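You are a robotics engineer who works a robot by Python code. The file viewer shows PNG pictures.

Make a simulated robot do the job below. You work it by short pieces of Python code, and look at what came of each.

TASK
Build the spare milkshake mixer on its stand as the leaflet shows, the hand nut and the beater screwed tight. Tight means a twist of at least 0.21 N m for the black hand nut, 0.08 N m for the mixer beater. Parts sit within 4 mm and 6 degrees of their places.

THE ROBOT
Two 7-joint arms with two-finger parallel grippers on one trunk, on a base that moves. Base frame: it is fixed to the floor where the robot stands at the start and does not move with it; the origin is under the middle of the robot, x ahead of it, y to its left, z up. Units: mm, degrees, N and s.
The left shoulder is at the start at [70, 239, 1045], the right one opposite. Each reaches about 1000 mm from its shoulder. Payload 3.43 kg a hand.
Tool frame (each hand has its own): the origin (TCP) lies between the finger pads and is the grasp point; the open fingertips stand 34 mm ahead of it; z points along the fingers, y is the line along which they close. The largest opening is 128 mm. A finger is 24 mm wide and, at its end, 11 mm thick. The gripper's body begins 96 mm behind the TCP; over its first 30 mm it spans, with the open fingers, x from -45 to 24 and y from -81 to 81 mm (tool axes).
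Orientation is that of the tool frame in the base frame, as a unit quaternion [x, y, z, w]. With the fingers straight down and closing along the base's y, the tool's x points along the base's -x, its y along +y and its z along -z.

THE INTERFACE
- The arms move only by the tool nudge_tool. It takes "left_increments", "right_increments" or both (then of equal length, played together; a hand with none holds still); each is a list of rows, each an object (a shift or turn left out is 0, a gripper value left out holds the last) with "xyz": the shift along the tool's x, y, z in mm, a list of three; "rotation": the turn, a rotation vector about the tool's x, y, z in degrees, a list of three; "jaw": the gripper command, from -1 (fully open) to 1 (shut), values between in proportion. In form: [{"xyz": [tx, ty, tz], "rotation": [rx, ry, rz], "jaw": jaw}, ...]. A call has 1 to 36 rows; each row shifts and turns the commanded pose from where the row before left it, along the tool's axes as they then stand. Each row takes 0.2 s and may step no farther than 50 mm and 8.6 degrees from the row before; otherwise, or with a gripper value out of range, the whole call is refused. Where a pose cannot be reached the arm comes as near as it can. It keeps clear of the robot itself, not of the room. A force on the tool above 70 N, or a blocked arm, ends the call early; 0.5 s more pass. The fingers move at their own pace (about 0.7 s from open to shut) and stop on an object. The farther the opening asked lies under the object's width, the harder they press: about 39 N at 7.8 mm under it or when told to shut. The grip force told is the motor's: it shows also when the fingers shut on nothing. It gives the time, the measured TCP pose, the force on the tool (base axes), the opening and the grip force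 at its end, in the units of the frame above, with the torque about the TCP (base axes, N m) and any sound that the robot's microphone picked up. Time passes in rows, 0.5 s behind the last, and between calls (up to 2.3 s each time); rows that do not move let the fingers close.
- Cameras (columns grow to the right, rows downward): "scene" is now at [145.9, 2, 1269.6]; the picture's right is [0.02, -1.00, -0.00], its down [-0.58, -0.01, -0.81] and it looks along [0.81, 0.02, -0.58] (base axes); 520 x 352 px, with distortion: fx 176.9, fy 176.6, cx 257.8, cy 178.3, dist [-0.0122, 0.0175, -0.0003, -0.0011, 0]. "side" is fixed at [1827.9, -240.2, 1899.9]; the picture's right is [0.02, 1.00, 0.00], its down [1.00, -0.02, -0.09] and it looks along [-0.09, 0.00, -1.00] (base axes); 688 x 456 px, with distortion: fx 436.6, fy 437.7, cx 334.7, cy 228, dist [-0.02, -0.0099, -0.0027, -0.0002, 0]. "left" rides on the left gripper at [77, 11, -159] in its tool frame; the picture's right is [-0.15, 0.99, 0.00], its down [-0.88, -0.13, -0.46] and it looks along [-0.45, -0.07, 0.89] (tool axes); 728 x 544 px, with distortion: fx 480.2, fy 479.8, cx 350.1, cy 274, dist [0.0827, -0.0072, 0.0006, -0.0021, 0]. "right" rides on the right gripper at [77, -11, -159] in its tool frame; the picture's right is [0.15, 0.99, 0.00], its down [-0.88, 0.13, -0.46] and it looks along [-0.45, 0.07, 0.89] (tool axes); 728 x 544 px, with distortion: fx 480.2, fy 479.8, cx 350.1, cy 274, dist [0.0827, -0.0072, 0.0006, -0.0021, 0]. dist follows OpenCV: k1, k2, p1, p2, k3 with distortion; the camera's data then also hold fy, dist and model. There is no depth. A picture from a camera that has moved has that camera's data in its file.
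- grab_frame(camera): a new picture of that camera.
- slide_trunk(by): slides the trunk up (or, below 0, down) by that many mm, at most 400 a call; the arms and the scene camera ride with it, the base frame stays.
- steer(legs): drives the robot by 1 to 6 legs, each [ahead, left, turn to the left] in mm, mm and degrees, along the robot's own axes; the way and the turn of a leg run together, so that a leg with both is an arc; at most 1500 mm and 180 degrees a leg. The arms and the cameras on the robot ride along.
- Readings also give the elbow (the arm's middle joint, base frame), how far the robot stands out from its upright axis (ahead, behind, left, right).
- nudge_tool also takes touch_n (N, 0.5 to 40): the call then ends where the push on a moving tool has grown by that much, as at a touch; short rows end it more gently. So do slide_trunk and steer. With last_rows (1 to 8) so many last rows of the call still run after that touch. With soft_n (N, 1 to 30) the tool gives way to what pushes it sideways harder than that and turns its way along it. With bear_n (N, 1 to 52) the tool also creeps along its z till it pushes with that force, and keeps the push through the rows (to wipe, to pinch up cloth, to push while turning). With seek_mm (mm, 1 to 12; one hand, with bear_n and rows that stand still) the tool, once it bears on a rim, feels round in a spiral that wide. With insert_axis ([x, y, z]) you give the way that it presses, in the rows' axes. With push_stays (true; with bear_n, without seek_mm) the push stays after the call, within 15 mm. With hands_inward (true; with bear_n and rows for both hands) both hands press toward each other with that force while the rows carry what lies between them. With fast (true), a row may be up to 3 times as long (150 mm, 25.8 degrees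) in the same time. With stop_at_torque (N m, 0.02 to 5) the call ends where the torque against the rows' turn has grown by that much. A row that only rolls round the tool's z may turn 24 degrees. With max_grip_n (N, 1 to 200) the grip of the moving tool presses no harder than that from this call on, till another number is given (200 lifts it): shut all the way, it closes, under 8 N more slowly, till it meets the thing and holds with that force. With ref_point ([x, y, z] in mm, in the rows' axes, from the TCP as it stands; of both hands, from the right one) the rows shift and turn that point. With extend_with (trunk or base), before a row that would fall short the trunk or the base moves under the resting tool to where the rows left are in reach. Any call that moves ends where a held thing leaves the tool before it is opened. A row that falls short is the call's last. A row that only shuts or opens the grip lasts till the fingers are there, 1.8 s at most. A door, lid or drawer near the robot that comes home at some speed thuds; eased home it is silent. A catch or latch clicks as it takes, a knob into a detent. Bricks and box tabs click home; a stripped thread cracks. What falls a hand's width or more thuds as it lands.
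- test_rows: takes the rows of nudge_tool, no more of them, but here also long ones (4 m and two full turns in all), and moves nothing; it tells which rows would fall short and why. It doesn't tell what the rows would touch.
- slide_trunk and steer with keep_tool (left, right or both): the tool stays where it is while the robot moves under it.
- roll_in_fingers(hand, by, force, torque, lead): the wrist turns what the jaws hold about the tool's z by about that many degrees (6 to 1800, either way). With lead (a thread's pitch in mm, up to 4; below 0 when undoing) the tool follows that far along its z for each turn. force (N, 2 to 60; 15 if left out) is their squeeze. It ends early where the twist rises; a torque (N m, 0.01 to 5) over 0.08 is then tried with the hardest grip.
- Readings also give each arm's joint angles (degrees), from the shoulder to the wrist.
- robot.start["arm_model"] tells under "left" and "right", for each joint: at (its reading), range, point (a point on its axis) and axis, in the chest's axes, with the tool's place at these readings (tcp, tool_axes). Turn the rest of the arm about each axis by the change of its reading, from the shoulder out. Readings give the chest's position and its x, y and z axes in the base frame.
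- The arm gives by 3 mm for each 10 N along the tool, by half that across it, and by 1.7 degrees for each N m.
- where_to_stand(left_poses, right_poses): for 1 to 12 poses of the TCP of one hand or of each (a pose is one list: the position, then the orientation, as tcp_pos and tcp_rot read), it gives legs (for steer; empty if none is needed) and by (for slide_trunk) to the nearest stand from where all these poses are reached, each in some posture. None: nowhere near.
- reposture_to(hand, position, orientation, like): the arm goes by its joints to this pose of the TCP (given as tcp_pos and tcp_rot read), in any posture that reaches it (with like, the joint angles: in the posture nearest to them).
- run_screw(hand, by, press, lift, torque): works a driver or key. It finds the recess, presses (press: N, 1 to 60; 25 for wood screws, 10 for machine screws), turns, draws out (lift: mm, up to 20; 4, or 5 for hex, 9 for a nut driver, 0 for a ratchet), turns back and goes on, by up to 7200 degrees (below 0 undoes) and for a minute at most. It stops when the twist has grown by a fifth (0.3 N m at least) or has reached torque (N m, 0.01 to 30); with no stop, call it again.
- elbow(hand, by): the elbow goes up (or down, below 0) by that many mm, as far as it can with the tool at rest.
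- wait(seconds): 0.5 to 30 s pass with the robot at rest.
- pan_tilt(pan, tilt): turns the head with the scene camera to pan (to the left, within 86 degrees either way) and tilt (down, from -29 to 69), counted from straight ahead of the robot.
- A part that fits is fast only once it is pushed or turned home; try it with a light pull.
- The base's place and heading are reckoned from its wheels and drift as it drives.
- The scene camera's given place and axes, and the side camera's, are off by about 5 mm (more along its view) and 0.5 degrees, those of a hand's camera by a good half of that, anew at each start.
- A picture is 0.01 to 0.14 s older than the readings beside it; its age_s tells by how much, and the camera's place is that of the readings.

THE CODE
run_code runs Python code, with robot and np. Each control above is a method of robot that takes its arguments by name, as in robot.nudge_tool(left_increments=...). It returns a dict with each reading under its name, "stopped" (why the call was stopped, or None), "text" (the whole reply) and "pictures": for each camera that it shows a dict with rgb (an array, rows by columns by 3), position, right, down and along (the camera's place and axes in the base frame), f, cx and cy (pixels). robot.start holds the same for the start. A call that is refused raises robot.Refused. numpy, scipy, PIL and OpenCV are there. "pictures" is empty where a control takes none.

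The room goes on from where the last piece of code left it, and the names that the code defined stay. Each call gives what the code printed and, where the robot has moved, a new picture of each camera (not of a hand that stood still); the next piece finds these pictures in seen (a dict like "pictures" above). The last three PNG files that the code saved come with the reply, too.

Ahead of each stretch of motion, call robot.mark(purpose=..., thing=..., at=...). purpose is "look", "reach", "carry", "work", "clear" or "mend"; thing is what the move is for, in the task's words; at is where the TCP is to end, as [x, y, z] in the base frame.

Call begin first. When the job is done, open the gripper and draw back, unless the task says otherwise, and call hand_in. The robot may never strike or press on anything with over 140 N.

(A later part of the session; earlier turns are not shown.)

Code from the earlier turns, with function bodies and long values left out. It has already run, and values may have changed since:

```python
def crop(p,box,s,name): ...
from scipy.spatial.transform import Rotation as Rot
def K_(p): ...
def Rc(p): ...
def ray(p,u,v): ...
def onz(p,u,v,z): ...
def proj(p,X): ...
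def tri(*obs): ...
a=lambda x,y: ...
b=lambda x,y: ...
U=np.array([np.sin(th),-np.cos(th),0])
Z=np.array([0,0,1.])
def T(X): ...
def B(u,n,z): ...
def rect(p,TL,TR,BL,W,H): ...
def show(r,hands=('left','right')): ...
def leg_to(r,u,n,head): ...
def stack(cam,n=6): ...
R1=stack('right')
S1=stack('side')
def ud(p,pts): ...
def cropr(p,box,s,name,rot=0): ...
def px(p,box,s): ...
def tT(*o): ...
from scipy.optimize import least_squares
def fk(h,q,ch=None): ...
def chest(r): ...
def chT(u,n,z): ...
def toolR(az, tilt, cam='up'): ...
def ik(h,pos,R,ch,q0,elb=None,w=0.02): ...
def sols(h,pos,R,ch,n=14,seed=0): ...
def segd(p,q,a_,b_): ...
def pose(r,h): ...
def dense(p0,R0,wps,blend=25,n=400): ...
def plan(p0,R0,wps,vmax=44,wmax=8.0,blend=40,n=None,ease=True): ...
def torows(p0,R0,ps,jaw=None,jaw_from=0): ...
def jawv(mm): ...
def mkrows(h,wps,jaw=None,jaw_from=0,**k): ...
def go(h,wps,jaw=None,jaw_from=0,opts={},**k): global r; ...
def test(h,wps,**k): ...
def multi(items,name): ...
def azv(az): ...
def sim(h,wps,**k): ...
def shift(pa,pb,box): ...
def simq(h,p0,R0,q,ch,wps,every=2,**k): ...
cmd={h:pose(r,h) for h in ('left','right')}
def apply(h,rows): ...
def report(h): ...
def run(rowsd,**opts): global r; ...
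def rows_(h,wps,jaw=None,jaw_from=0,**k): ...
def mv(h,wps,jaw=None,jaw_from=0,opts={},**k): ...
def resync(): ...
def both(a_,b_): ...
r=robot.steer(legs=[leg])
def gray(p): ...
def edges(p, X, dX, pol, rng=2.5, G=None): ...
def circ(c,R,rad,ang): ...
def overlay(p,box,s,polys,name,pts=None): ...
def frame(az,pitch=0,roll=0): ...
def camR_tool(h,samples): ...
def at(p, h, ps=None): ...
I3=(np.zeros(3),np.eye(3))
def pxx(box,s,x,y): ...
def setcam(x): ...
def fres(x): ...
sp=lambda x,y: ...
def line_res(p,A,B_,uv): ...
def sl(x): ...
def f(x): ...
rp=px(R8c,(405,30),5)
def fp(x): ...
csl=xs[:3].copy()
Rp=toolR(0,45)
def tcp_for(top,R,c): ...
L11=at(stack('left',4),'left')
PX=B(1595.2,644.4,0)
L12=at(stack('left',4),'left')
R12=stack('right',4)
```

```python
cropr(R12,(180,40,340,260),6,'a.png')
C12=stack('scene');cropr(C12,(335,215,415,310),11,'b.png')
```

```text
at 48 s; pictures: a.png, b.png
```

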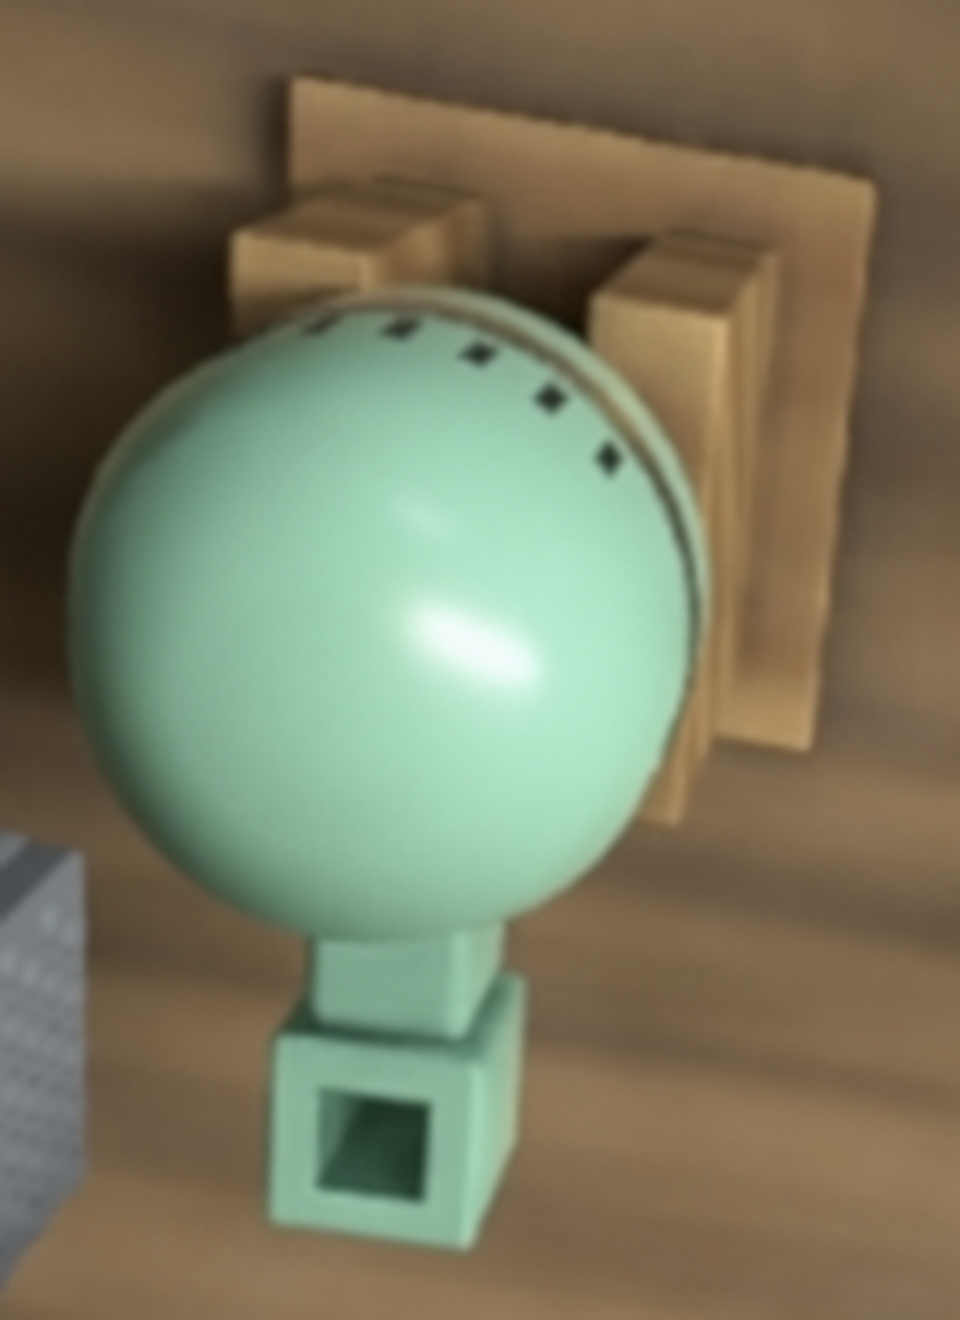

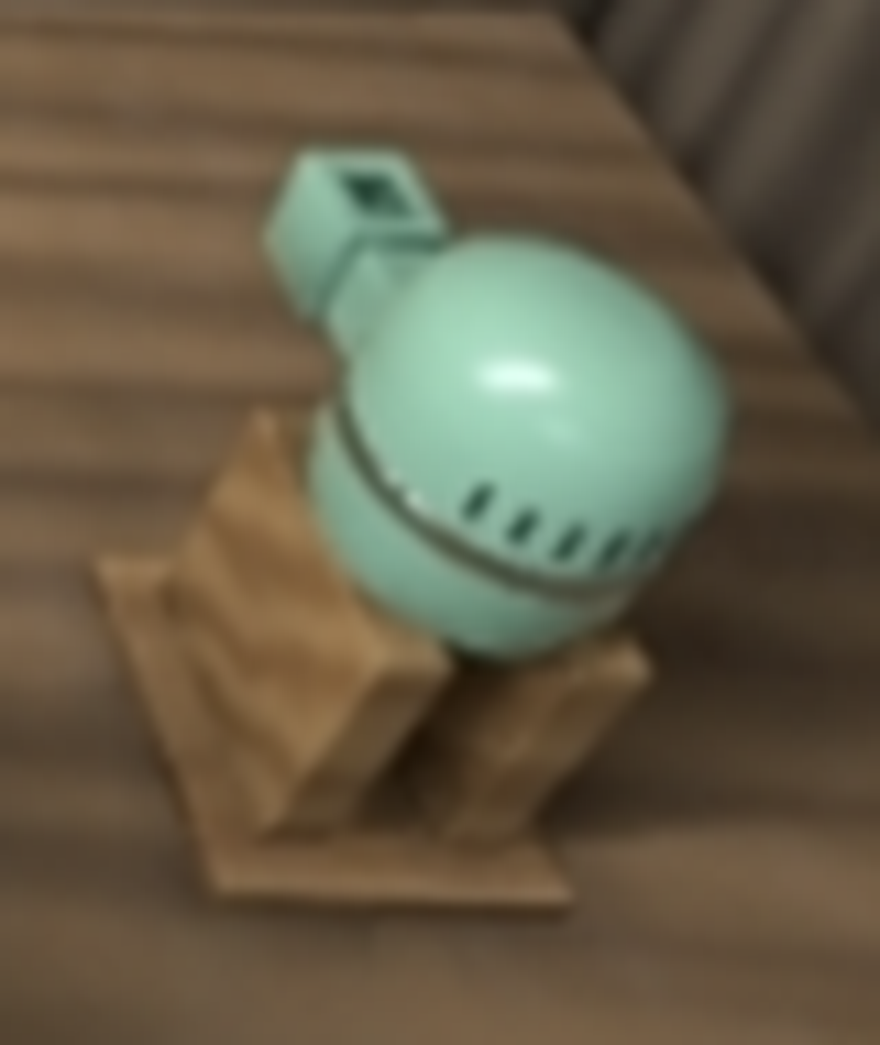

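```python
R12c=at(R12,'right');h12=px(R12c,(180,40),6);c12=px(C12,(335,215),11)
print('socket',tT(h12(373,1144),c12(375,193)))
print('board FL top',tT(h12(727,318),c12(378,672)),'cradle FL',tT(h12(875,186),c12(217,890)))
R1c=at(R1,'right',pose(dict(right_tcp_pos=[1629.7,-648.2,1257.1],right_tcp_rot=[-0.466,0.885,0.001,-0.001]),'right'))
r1=px(R1c,(120,150),4)
print('R1+R12 socket',tT(h12(373,1144),r1(224,787)),'board',tT(h12(727,318),r1(436,305)),'cradle',tT(h12(875,186),r1(573,143)),'beater',tT(rp(166,1241),r1(1017,827)))
for z in (930,940,950):
    oc=np.array([T(onz(*h12(*q),z)) for q in [(275,1030),(482,1052),(470,1250),(270,1222)]]);ic=np.array([T(onz(*h12(*q),z)) for q in [(320,1087),(431,1101),(424,1202),(317,1188)]])
    print(z,oc.mean(0),np.linalg.norm(oc-np.roll(oc,1,0),axis=1),ic.mean(0),np.linalg.norm(ic-np.roll(ic,1,0),axis=1),[round(np.degrees(np.arctan2(-d[0],d[1])),1) for d in (oc[3]-oc[0],oc[2]-oc[1])],[round(np.degrees(np.arctan2(d[1],d[0])),1) for d in (oc[0]-oc[1],oc[3]-oc[2])])
for z in (900,910,920,930):
    c_=np.array([T(onz(*h12(*q),z))[:2] for q in [(340,306),(400,301),(480,325),(560,380),(640,462),(690,570),(697,630)]])
    s=least_squares(lambda x:np.linalg.norm(c_-x[:2],axis=1)-x[2],[1860,600,44]);print(z,s.x,[T(onz(*h12(*q),z+15))[:2] for q in [(68,590),(480,354)]])
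```

```text
socket (array([1872.5,  686. ,  941.7]), array([8.3, 8.3]))
board FL top (array([1831.9,  552.4,  871.4]), array([8.2, 8.2])) cradle FL (array([1814.1,  538.2,  744.1]), array([8.3, 8.3]))
R1+R12 socket (array([1867.5,  693.3,  943.7]), array([1., 1.])) board (array([1825.7,  557.9,  883.3]), array([0.6, 0.6])) cradle (array([1807.8,  544.6,  754.1]), array([1.3, 1.3])) beater (array([1603.2,  803. ,  765. ]), array([1., 1.]))
930 [1870.6  698.1  930. ] [36.9 35.8 38.5 35.8] [1870.8  699.   930. ] [19.5 19.4 19.7 19. ] [np.float64(0.4), np.float64(0.4)] [np.float64(2.6), np.float64(0.1)]
940 [1868.8  693.8  940. ] [36.2 35.1 37.7 35.1] [1869.   694.7  940. ] [19.1 19.  19.3 18.6] [np.float64(0.4), np.float64(0.4)] [np.float64(2.6), np.float64(0.1)]
950 [1867.   689.4  950. ] [35.4 34.3 36.9 34.4] [1867.2  690.4  950. ] [18.7 18.6 18.9 18.2] [np.float64(0.4), np.float64(0.4)] [np.float64(2.6), np.float64(0.1)]
900 [1876.8  614.7   52.4] [array([1927.8,  613.6]), array([1862.4,  565.3])]
910 [1874.9  612.3   51.4] [array([1924.8,  611.1]), array([1860.8,  563.8])]
920 [1873.1  609.8   50.4] [array([1921.9,  608.6]), array([1859.2,  562.3])]
930 [1871.3  607.4   49.4] [array([1919. ,  606.1]), array([1857.6,  560.8])]
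at 48 s; pictures: none, as the robot has not moved
```

```python
LT0,LT1=B(1060,692,1000),B(1482,688,1000)
p,R=cmd['left']
wl=[(p-R[:,2]*70,R),(B(1490,540,1020),toolR(-35,50)),(B(1390,640,1120),toolR(-88,58))]
simq('left',p,R,np.array(r['left_joint angles'],float),chest(r),wl,every=3)
Rh=toolR(40.4,0)
wr=[(B(1870,604,1065),Rh)]
simq('right',*cmd['right'],np.array(r['right_joint angles'],float),chest(r),wr,every=3)
rl=[{'jaw':jawv(62)}]+rows_('left',wl);rr=[{}]+rows_('right',wr)
print(robot.test_rows(**{k+'_increments':v for k,v in both(rl,rr).items()})['text'],len(rl),len(rr))
```

```text
0 [1596.   617.8  826.4] [  72.   -9. -121.   95.   28.  -88.  -56.] 0.0 el [1310.7  548.3 1146.2] wr [1595.7  450.3  992.7] leaf 197
3 [1560.7  565.7  916.8] [  81.   -4. -120.  120.   26.  -94.  -56.] 0.0 el [1268.1  574.  1209.8] wr [1524.9  397.5 1078.4] leaf 237
6 [1493.5  545.2 1013.6] [  96.   12. -124.  142.   17.  -81.  -66.] 0.0 el [1150.6  580.  1316.8] wr [1390.9  396.5 1165.4] leaf 314
9 [1448.4  581.6 1061.6] [ 109.   32. -131.  138.    6.  -38.  -81.] 0.0 el [1010.   521.2 1390.4] wr [1288.3  480.6 1202.6] leaf 291
12 [1405.7  624.3 1104.3] [ 115.   41. -135.  121.   -1.    6.  -89.] 0.0 el [ 950.9  473.  1415. ] wr [1211.1  590.2 1233.5] leaf 254
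14 [1390.  640. 1120.] [ 115.   42. -133.  114.   -3.   22.  -92.] 0.0 el [ 944.9  469.5 1411. ] wr [1189.9  633.  1245. ] leaf 252
0 [1773.1  566.  1252.9] [ 109.   58.  -81.  116.  -69.  108. -115.] 0.0 el [2038.3  391.3 1376.4] wr [1771.6  566.2 1488.9] leaf 581
3 [1788.   571.8 1224. ] [108.  60. -84. 117. -72. 105. -97.] 0.0 el [2048.3  380.2 1364.6] wr [1786.7  572.3 1460. ] leaf 564
6 [1804.3  578.2 1192.4] [106.  63. -87. 117. -76. 102. -77.] 0.0 el [2057.5  369.2 1351.9] wr [1803.3  578.8 1428.4] leaf 547
9 [1820.6  584.6 1160.8] [104.  65. -90. 117. -79.  99. -57.] 0.0 el [2065.   359.3 1339.5] wr [1819.9  585.2 1396.8] leaf 531
12 [1836.9  591.  1129.2] [102.  66. -92. 116. -82.  96. -38.] 0.0 el [2071.   350.7 1327.6] wr [1836.5  591.5 1365.2] leaf 518
15 [1853.2  597.4 1097.6] [ 99.  68. -94. 115. -85.  93. -17.] 0.0 el [2075.6  343.6 1316.3] wr [1853.   597.7 1333.6] leaf 507
18 [1868.1  603.3 1068.7] [ 97.  69. -96. 113. -88.  89.   1.] 0.0 el [2078.6  338.6 1306.5] wr [1868.1  603.3 1304.7] leaf 499
19 [1870.  604. 1065.] [ 96.  69. -96. 113. -88.  89.   3.] 0.0 el [2078.9  338.  1305.2] wr [1870.  604. 1301.] leaf 498
every row is in reach 16 21
at 48 s; pictures: scene, side
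```

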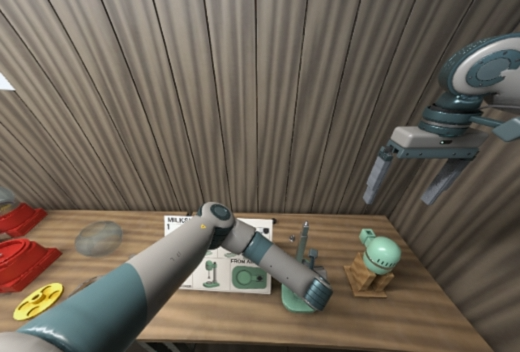

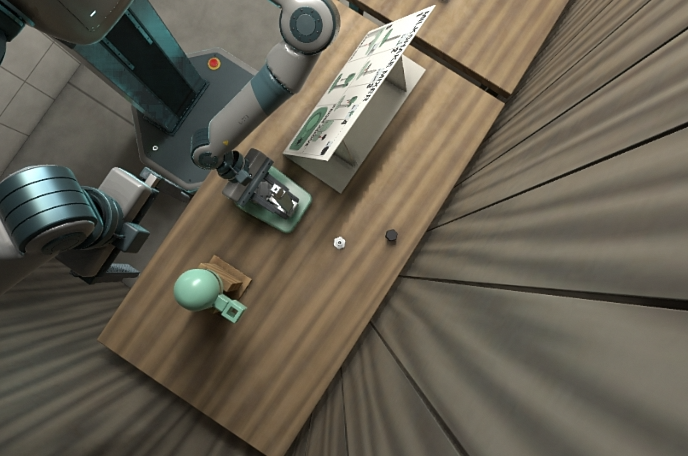

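```python
wl=[(p-R[:,2]*70,R),(B(1520,582,1030),toolR(-28,50)),(B(1395,640,1120),toolR(-88,58))]
rl=[{'jaw':jawv(62)},{}]+rows_('left',wl,n=17);rr=rows_('right',wr)
robot.mark(purpose='reach',thing='mixer head',at=list(B(1870,604,930)))
run(both(rl,rr))
R13=at(stack('right',4),'right');L13=at(stack('left',4),'left');r13=r
```

```text
stopped: None t 52.8 rows [20, 20]
  > left joints allow a turn about the tool's z of: [130.0, -290.0]
  > right joints allow a turn about the tool's z of: [170.0, -170.0]
left cmdT [1395.  640. 1120.] read-cmd [-0.1  1.3 -0.2] [-0.03, -0.27, 0.24] F_T [ 1.  -0.2  0. ] M_T [0.04, 0.04, 0.01] gap 61.5 grip 0.1
   q [117.0, 40.0, -136.1, 114.4, 6.1, 20.5, -100.1] elbowT [ 951.6  473.8 1423. ]
right cmdT [1870.  604. 1065.] read-cmd [ 1.2 -1.5 -0.7] [-0.19, 0.36, -0.03] F_T [ 0.9 -0.4 -0.3] M_T [0.02, -0.01, 0.01] gap 127.8 grip 0.1
   q [98.2, 69.4, -98.2, 113.3, -87.4, 88.2, 3.1] elbowT [2074.9  332.  1310. ]
at 53 s; pictures: scene, right, left, side
```

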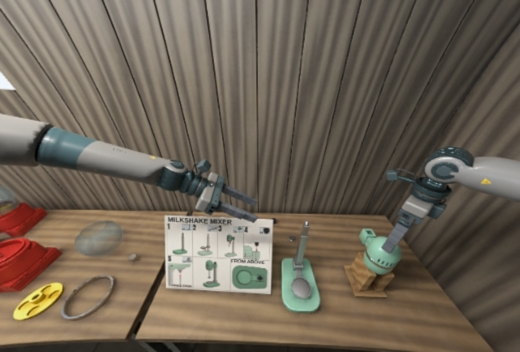

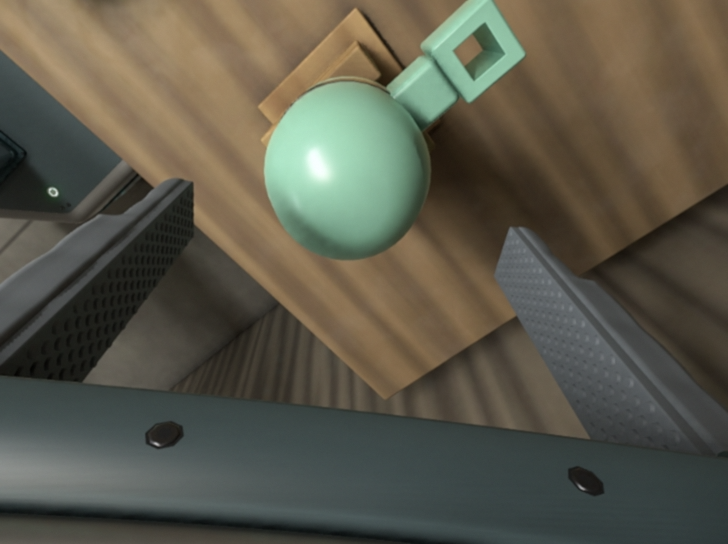

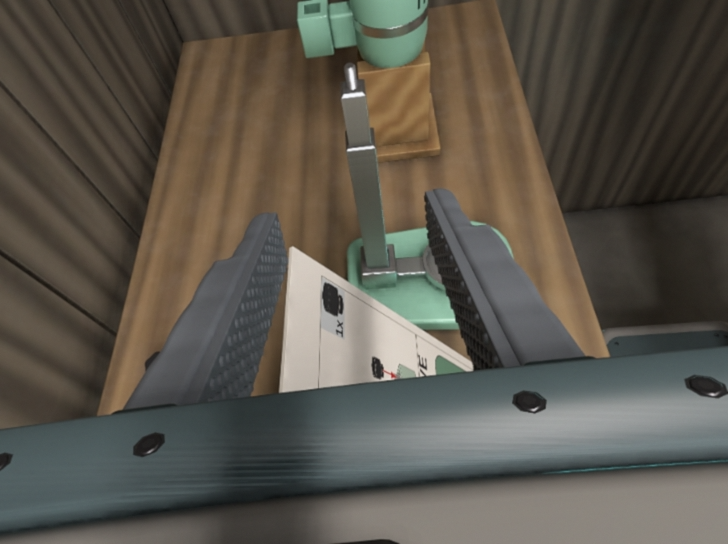

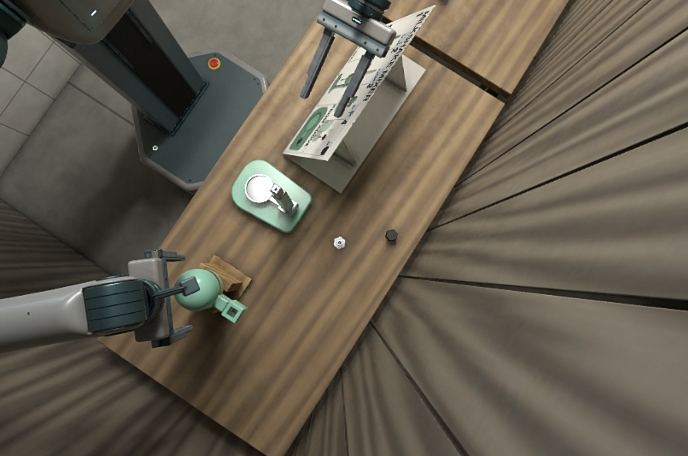

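```python
cropr(L13,(335,215,455,310),9,'a.png')
cropr(L13,(285,0,445,165),7,'b.png')
cropr(R13,(255,0,535,270),4.5,'c.png')
```

```text
at 53 s; pictures: a.png, b.png, c.png
```

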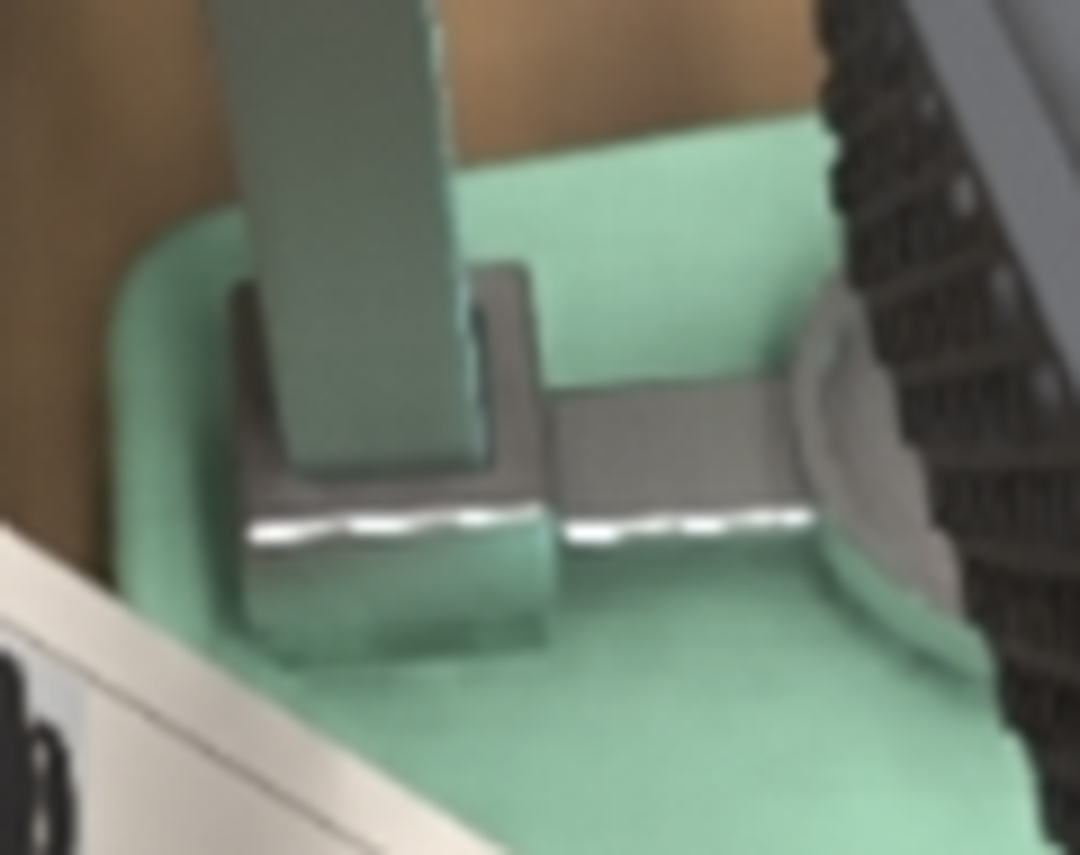

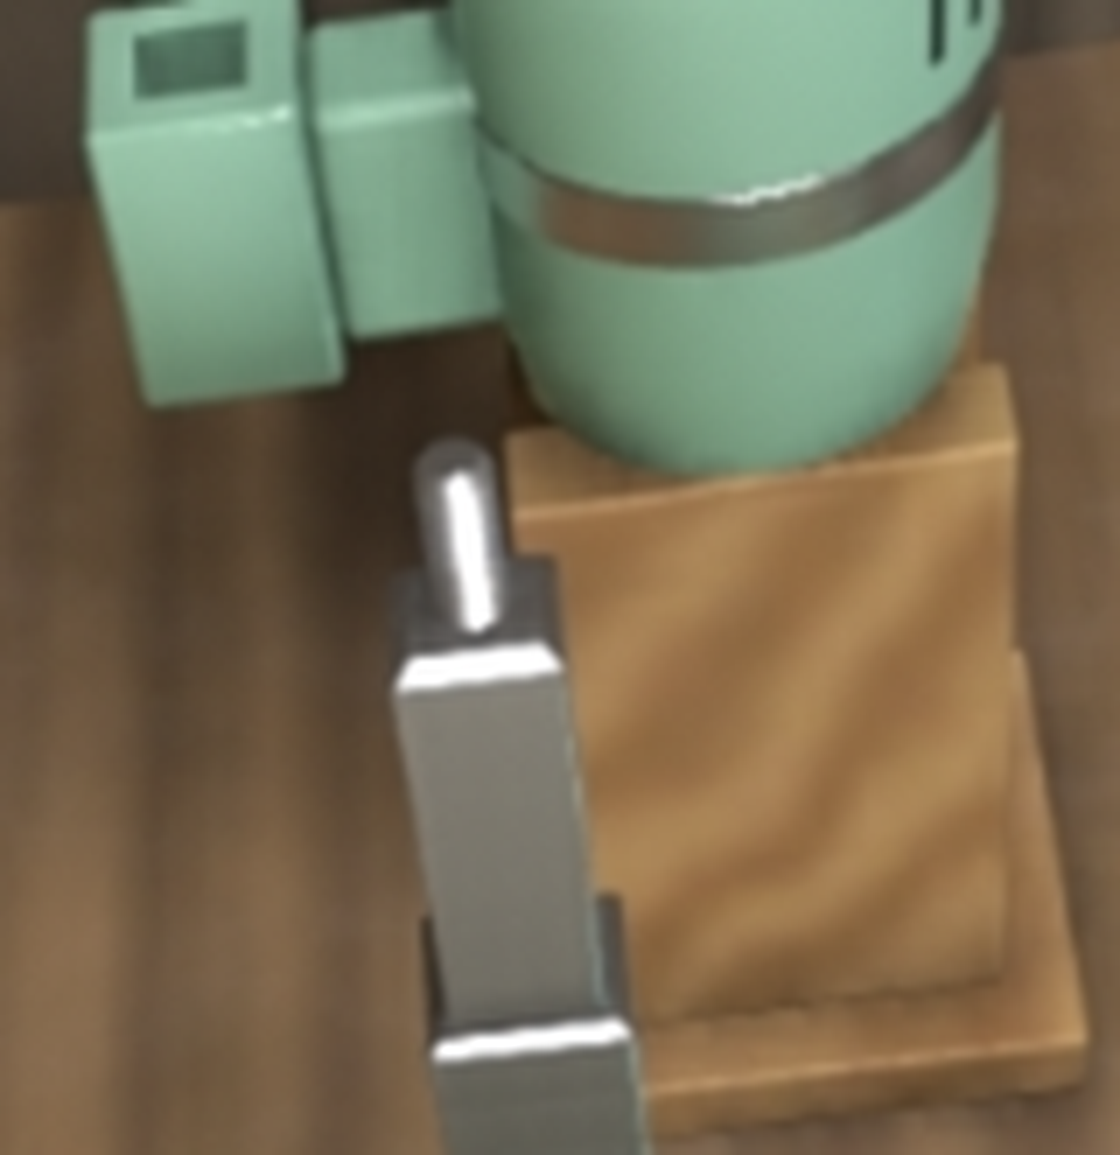

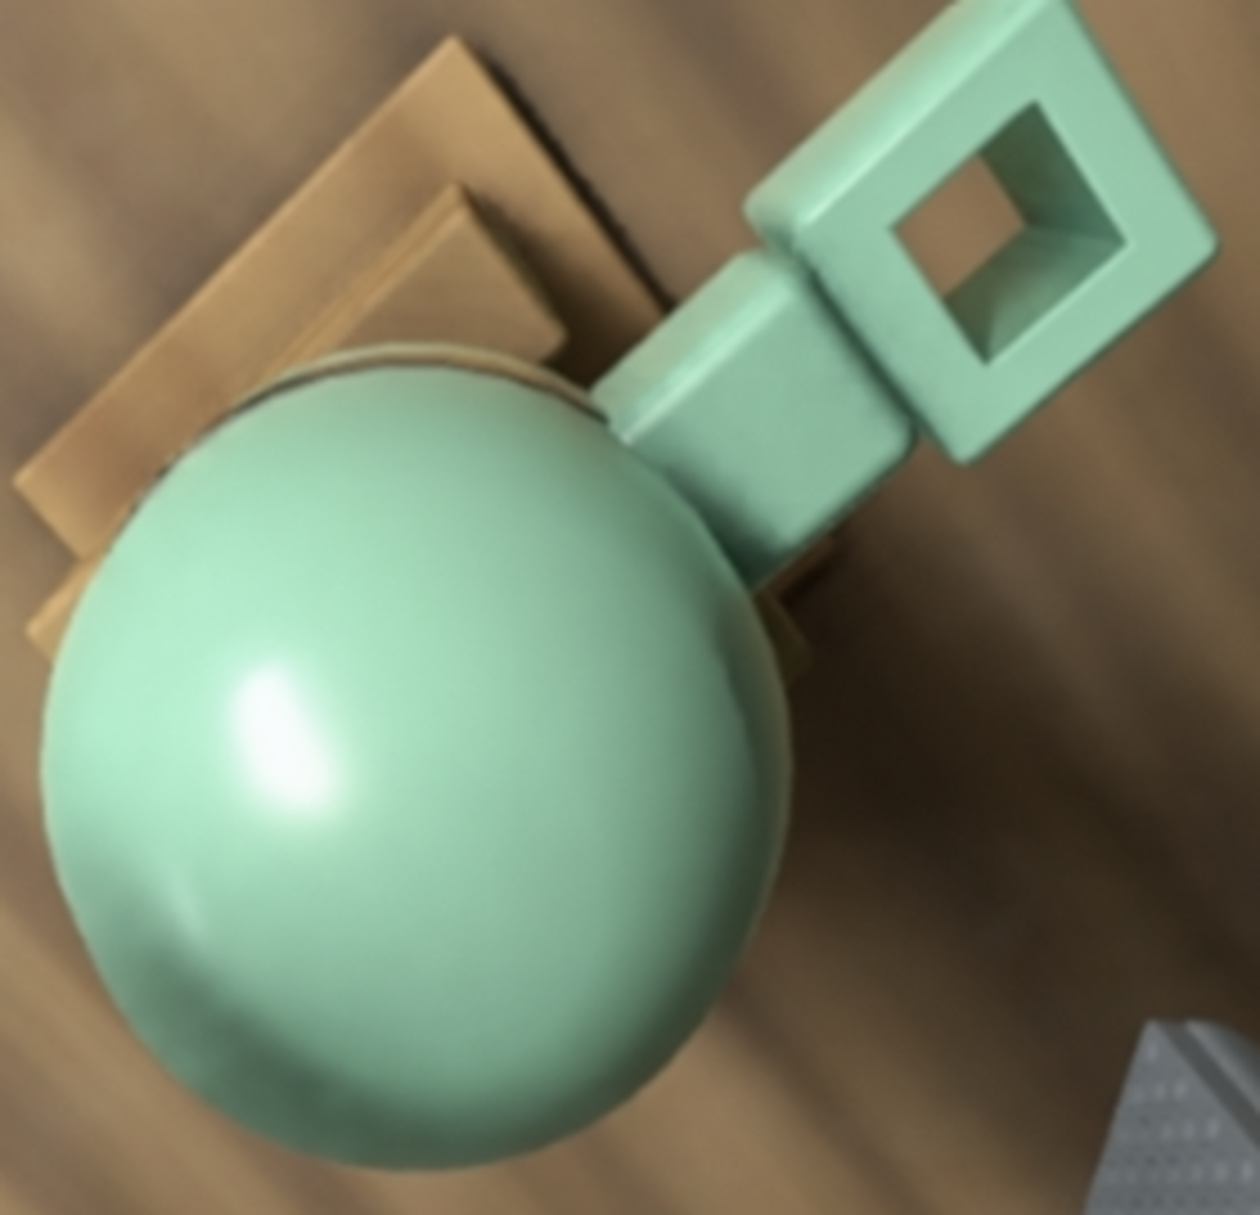

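```python
l13=px(L13,(285,0),7);r13_=px(R13,(255,0),4.5)
hr=[(892,229),(1036,101),(1127,242),(987,365)]   # near-left, far-left, far-right, near-right
hl=[(246,87),(137,100),(134,32),(243,20)]
h12l=[(431,1101),(424,1202),(317,1188),(320,1087)]
for a_,b_,c_ in zip(hr,hl,h12l): print(tT(r13_(*a_),l13(*b_)),tT(r13_(*a_),h12(*c_)))
print('board',tT(r13_(27,632),l13(1016,440)),tT(r13_(465,203),l13(514,520)))
print('cradle',tT(r13_(14,482),l13(1086,1038)))
print('socket bottom',tT(r13_(745,210),l13(343,380)))
def onu(o,u):
    p0,d=ray(*o);return T(p0+d*(u-p0@U)/(d@U))
print('band top/bottom',onu(l13(745,200),1870-49),onu(l13(750,265),1870-49),'head bottom',onu(l13(770,474),1870-38))
print('stud',onu(l13(453,452),1595.5),'tenon',onu(l13(480,686),1586.5),'shoulder',onu(l13(530,1050),1583.3))
for z in (905,912):
    c_=np.array([T(onz(*r13_(*q),z))[:2] for q in [(235,405),(300,370),(420,345),(530,370),(600,408),(790,750)]])
    s=least_squares(lambda x:np.linalg.norm(c_-x[:2],axis=1)-x[2],[1860,600,44]);print(z,s.x)
```

```text
(array([1856.7,  683.3,  940.4]), array([2.9, 2.9])) (array([1858.9,  686.8,  935.3]), array([1.4, 1.4]))
(array([1856.8,  702. ,  941. ]), array([3.3, 3.3])) (array([1859.2,  706.6,  934.6]), array([1.3, 1.3]))
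(array([1875.6,  702.3,  941.1]), array([3., 3.])) (array([1878.3,  706.7,  934.4]), array([1.1, 1.1]))
(array([1876.1,  683.5,  939.9]), array([2.8, 2.8])) (array([1878.3,  687. ,  935.5]), array([1.2, 1.2]))
board (array([1824.4,  557.8,  877.4]), array([2.7, 2.7])) (array([1824.3,  647.2,  876.7]), array([3., 3.]))
cradle (array([1806.5,  543. ,  750.2]), array([2.7, 2.7]))
socket bottom (array([1849.5,  675.2,  890.8]), array([3.1, 3.1]))
band top/bottom [1821.   600.4  931.4] [1821.   600.1  920.2] head bottom [1832.   597.9  873. ]
stud [1595.5  641.5 1057.1] tenon [1586.5  641.7 1036.8] shoulder [1583.3  641.9  988.9]
905 [1873.   598.4   54.2]
912 [1871.7  599.7   53. ]
at 53 s; pictures: none, as the robot has not moved
```

```python
mv('right',[(B(1868,604.5,934),Rh)],vmax=24)
R14=at(stack('right',4),'right');L14=at(stack('left',3),'left');r14=r
```

```text
stopped: None t 55.4 rows [7]
  > right joints allow a turn about the tool's z of: [170.0, -170.0]
right cmdT [1868.   604.5  934. ] read-cmd [-1.9 -0.4 -1.1] [0.04, 0.34, -0.03] F_T [-0.   0.4  0.9] M_T [-0.01, -0.02, 0.01] gap 127.8 grip 0.1
   q [85.2, 67.1, -103.3, 110.6, -98.2, 73.9, 4.3] elbowT [2069.7  345.9 1267.9]
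at 55 s; pictures: scene, right, side
```

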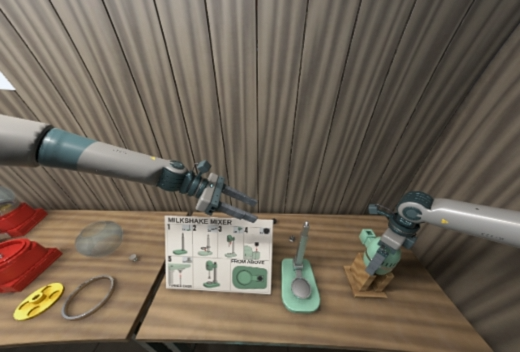

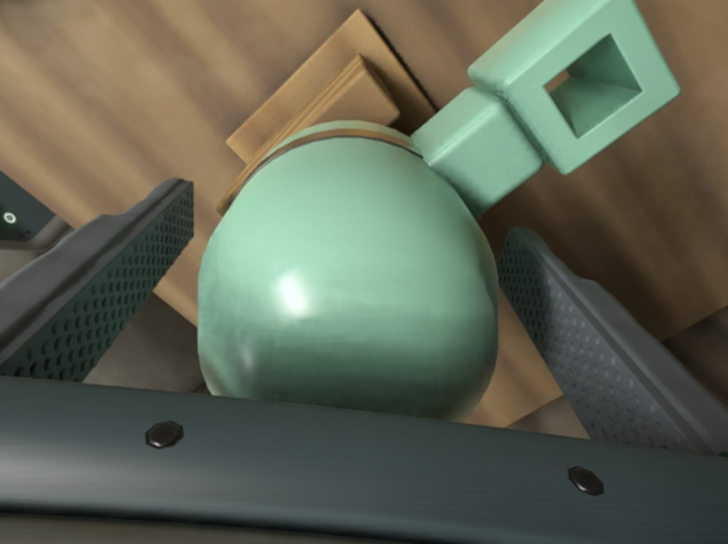

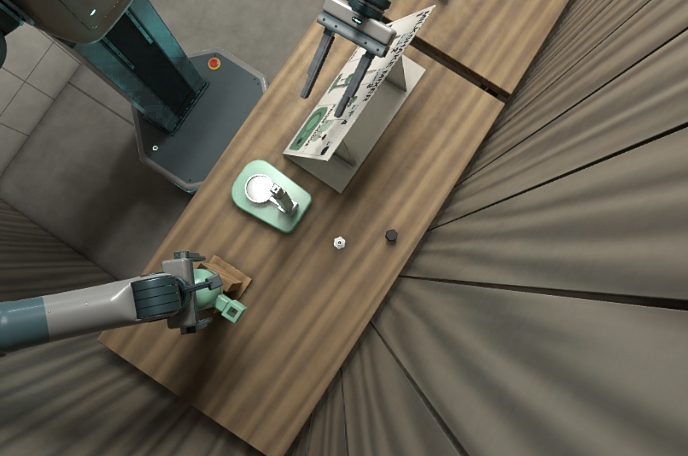

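```python
h14=[(548,94),(611,34),(641,92),(577,138)]
for a_,b_ in zip(hr,h14): print(tT(r13_(*a_),(R14,*b_)))
Rt=at(R14,'right',I3)
for uv in [(198,310),(498,300)]:
    o,d=ray(Rt,*uv);print(uv,o,d.round(3).tolist())
# silhouette tangents: distance of rays from tool z axis
for uv in [(197.5,325),(199,290),(205,250),(498,310),(497,280),(490,250)]:
    o,d=ray(Rt,*uv);t=-(o[:2]@d[:2])/(d[:2]@d[:2]);X=o+t*d;print(uv,X,np.linalg.norm(X[:2]).round(1))
cropr(R14,(450,0,700,200),5,'a.png')
```

```text
(array([1854.4,  683. ,  957.9]), array([1.3, 1.3]))
(array([1856.6,  703.9,  946. ]), array([0.8, 0.8]))
(array([1875.2,  703.8,  945.3]), array([0.9, 0.9]))
(array([1875.1,  685.1,  945.3]), array([0.7, 0.7]))
(198, 310) [  75.8  -11.8 -155.2] [-0.535, -0.223, 0.815]
(498, 300) [  75.8  -11.8 -155.2] [-0.434, 0.36, 0.826]
(197.5, 325) [ 14.1 -36.  -67. ] 38.6
(199, 290) [ 17.3 -38.2 -57.7] 42.0
(205, 250) [ 21.1 -40.4 -44.6] 45.6
(498, 310) [ 24.   29.8 -61.2] 38.3
(497, 280) [ 27.4  31.  -52.7] 41.4
(490, 250) [ 30.1  31.7 -40.8] 43.7
at 55 s; pictures: a.png
```

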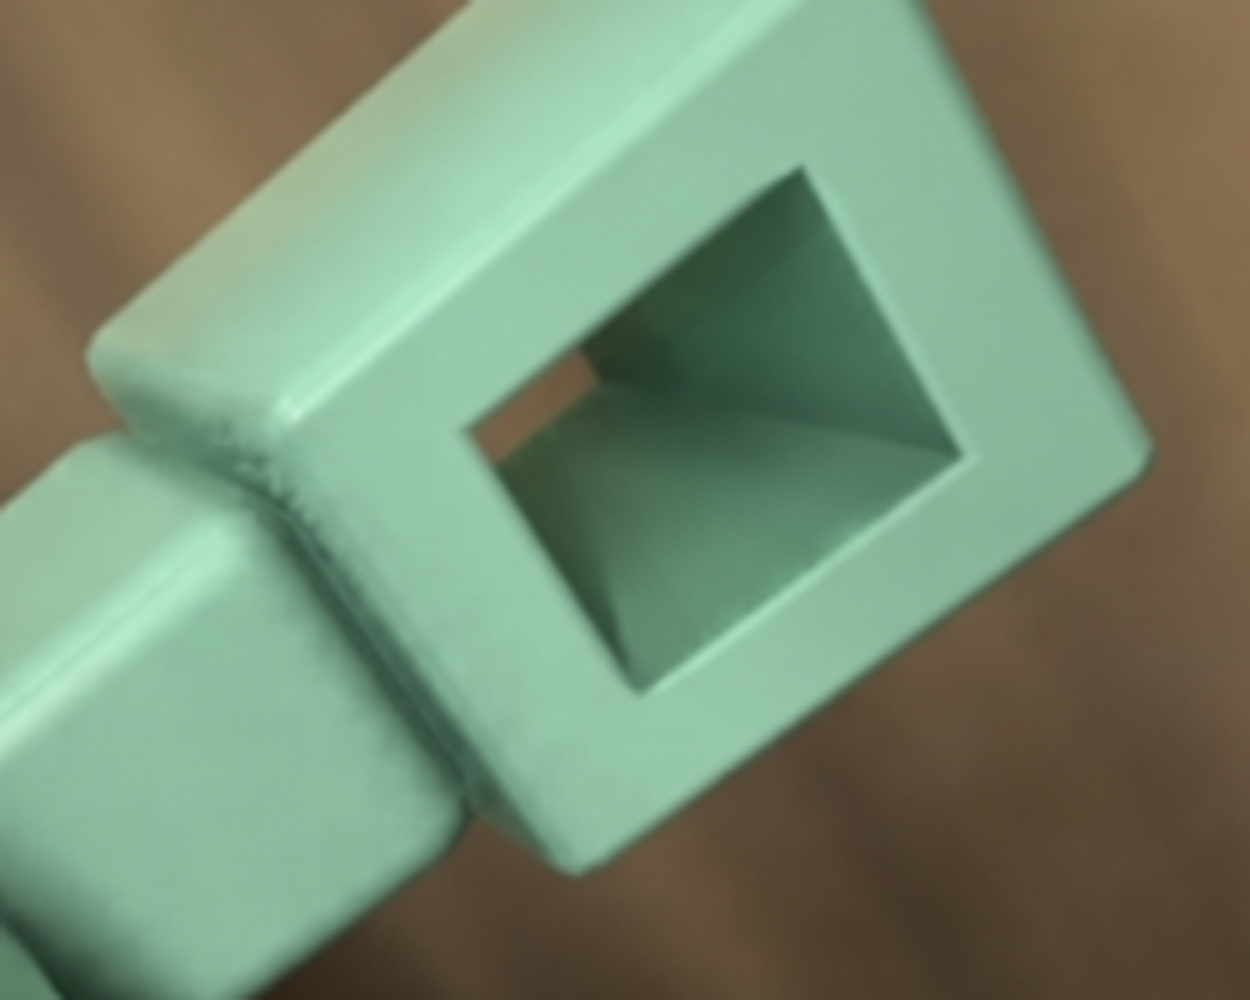

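```python
robot.mark(purpose='carry',thing='mixer head',at=list(B(1596,555,1025)))
p,R=cmd['right']
run({'right':[{'jaw':jawv(102)},{'jaw':1.0},{}]+rows_('right',[(p+Z*25,R)],vmax=9)+[{},{}]},max_grip_n=200)
R15=at(stack('right',4),'right');L15=at(stack('left',3),'left');r15=r
cropr(R15,(450,0,700,200),5,'a.png')
```

```text
stopped: None t 58.3 rows [9]
  > right joints allow a turn about the tool's z of: [160.0, -170.0]
right cmdT [1868.   604.5  959. ] read-cmd [-0.7  0.5 -0.9] [-0.3, 0.38, -0.03] F_T [ -0.7  -0.2 -10.9] M_T [-0.09, -0.01, 0.01] gap 88.4 grip 38.6
   q [87.2, 67.8, -101.6, 111.6, -96.1, 77.0, 4.0] elbowT [2073.8  343.8 1276.8]
at 58 s; pictures: scene, right, side, a.png
```

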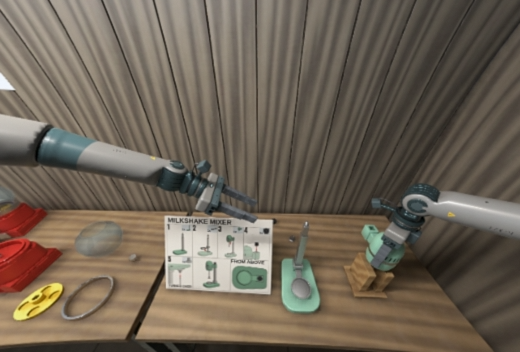

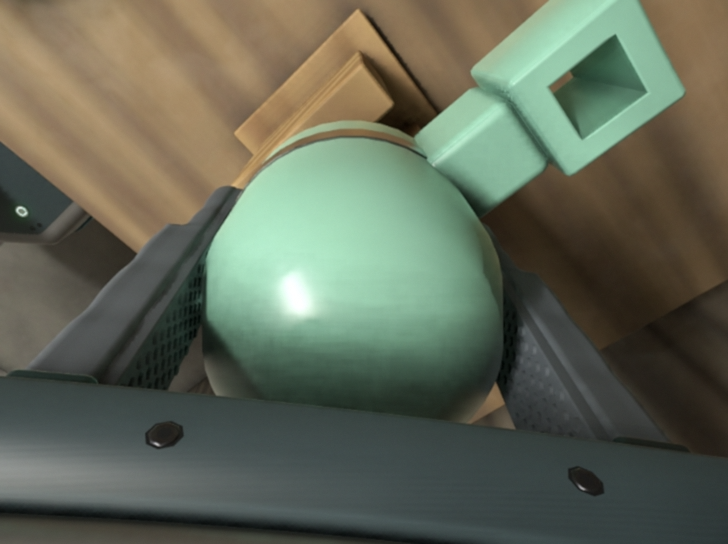

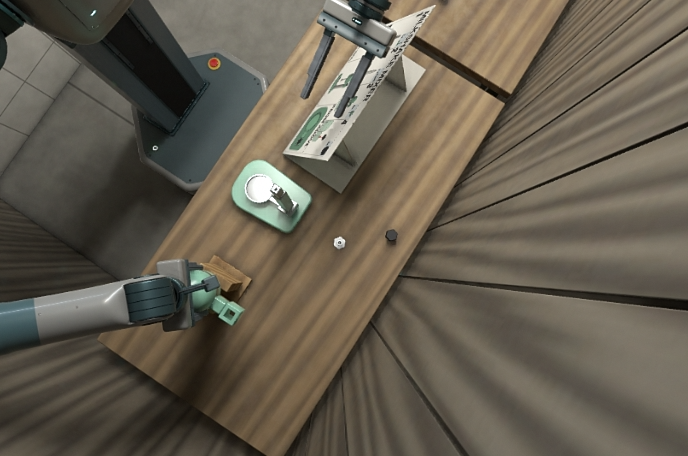

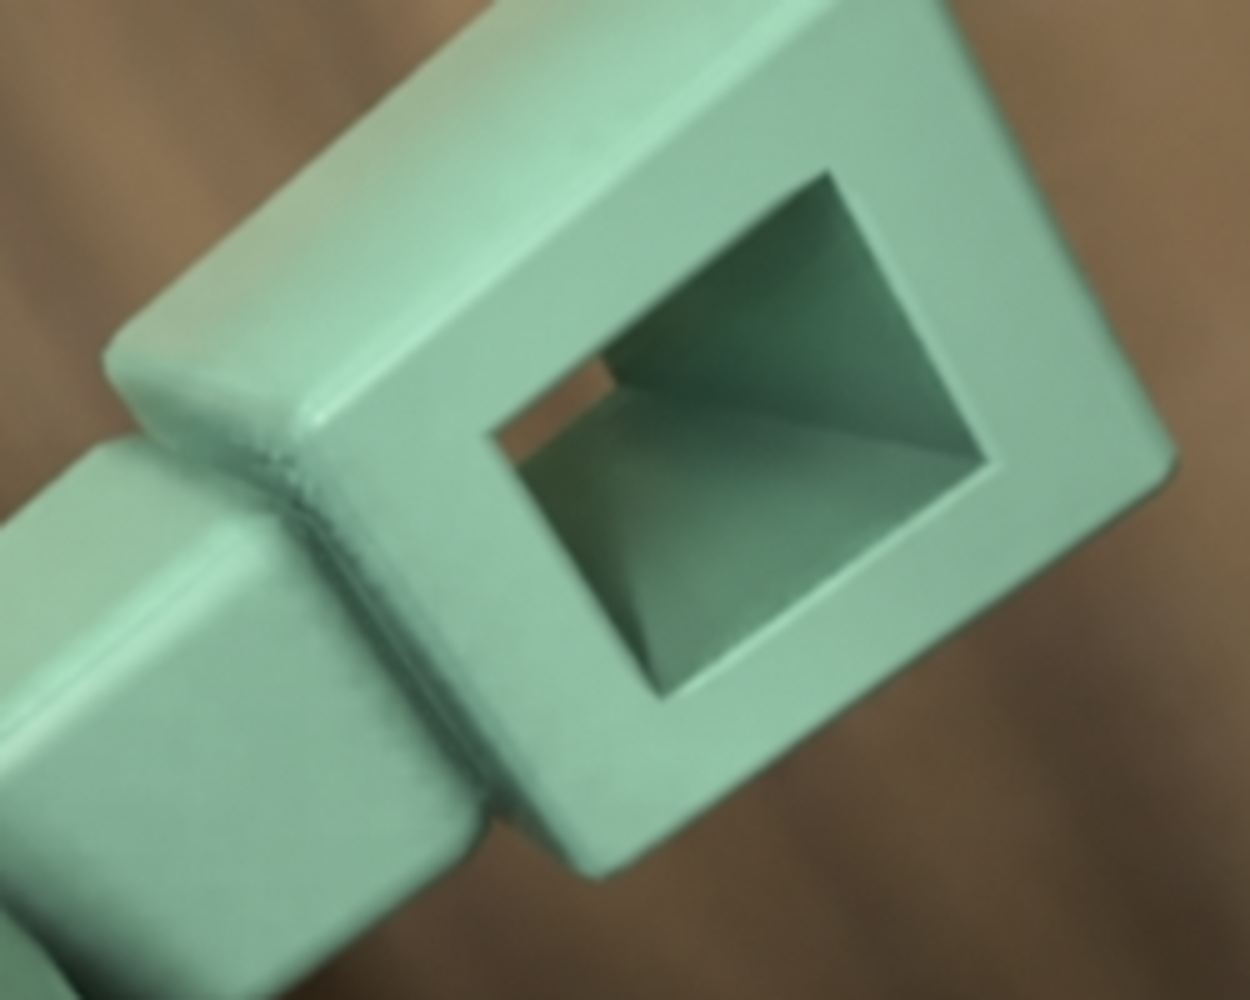

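```python
def fitsock(Rp_,corn,bot,w=19.0):
    Rt=at(Rp_,'right',I3);Rs=Rh.T@frame(0.4)
    def f(x):
        R=Rs@Rot.from_euler('xyz',x[3:6],degrees=True).as_matrix();P_=lambda a_,b_,c_:x[:3]+R@np.array([a_,b_,c_]);k=w/2
        X=[P_(-k,k,0),P_(k,k,0),P_(k,-k,0),P_(-k,-k,0),P_(k,-k,-x[6])]
        return np.r_[((proj(Rt,X)-np.array(corn+[bot]))/0.3).ravel(),x[3:5]/1.0,(x[6]-50)/2]
    s=least_squares(f,[69,58,-8,0,0,0,50.]);return s.x,s.fun
q=lambda x,y:pxx((450,0),5,x,y)
x14,e=fitsock(R14,[q(467,430),q(804,166),q(963,455),q(639,694)],q(599,381));print(x14.round(2).tolist(),e)
x15,e=fitsock(R15,[q(489,434),q(829,171),q(989,461),q(663,699)],q(618,386));print(x15.round(2).tolist(),e)
cso=x15[:3].copy()
print('socket now',T(cmd['right'][0]+cmd['right'][1]@cso))
Rh2=toolR(40.0-x15[5],0)
PH=B(1596,646,0)
p,R=cmd['right']
tgt=tcp_for(PH+Z*1116,Rh2,cso);print(T(tgt))
wr=[(p+Z*(1095-p[2]),R),(tgt+U*120+Z*6,Rh2),(tgt,Rh2)]
mv('right',wr,vmax=36,blend=25)
R16=at(stack('right',4),'right');L16=at(stack('left',4),'left');S16=stack('side',8);r16=r
cropr(L16,(285,0,445,165),7,'a.png')
multi([(S16,(245,160,305,220),12),(S1,(245,160,305,220),12)],'b.png')
```

```text
[69.28, 56.98, -10.42, -0.52, -0.2, -0.86, 50.26] [ 1.9 -0.2 -1.8 -1.4  0.2  1.4 -0.2  0.5  0.1 -0.3 -0.5 -0.2  0.1]
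[69.21, 58.22, -10.73, -0.97, -0.44, -0.87, 51.14] [ 2.3  0.3 -1.6 -1.6  0.1  0.8 -0.9  0.7  0.1 -0.2 -1.  -0.4  0.6]
socket now [1867.5  694.9  969.7]
[1597.3  555.6 1105.3]
stopped: None t 62.5 rows [14]
  > right joints allow a turn about the tool's z of: [130.0, -220.0]
right cmdT [1597.3  555.6 1105.3] read-cmd [-1.6  1.5  0.3] [-0.1, 0.13, -0.1] F_T [  0.    0.  -10.2] M_T [-0.11, 0.01, 0.02] gap 88.4 grip 38.9
   q [101.4, 38.6, -94.6, 126.5, -81.4, 86.6, 46.3] elbowT [1928.5  500.8 1360.3]
at 63 s; pictures: scene, right, side, a.png, b.png
```

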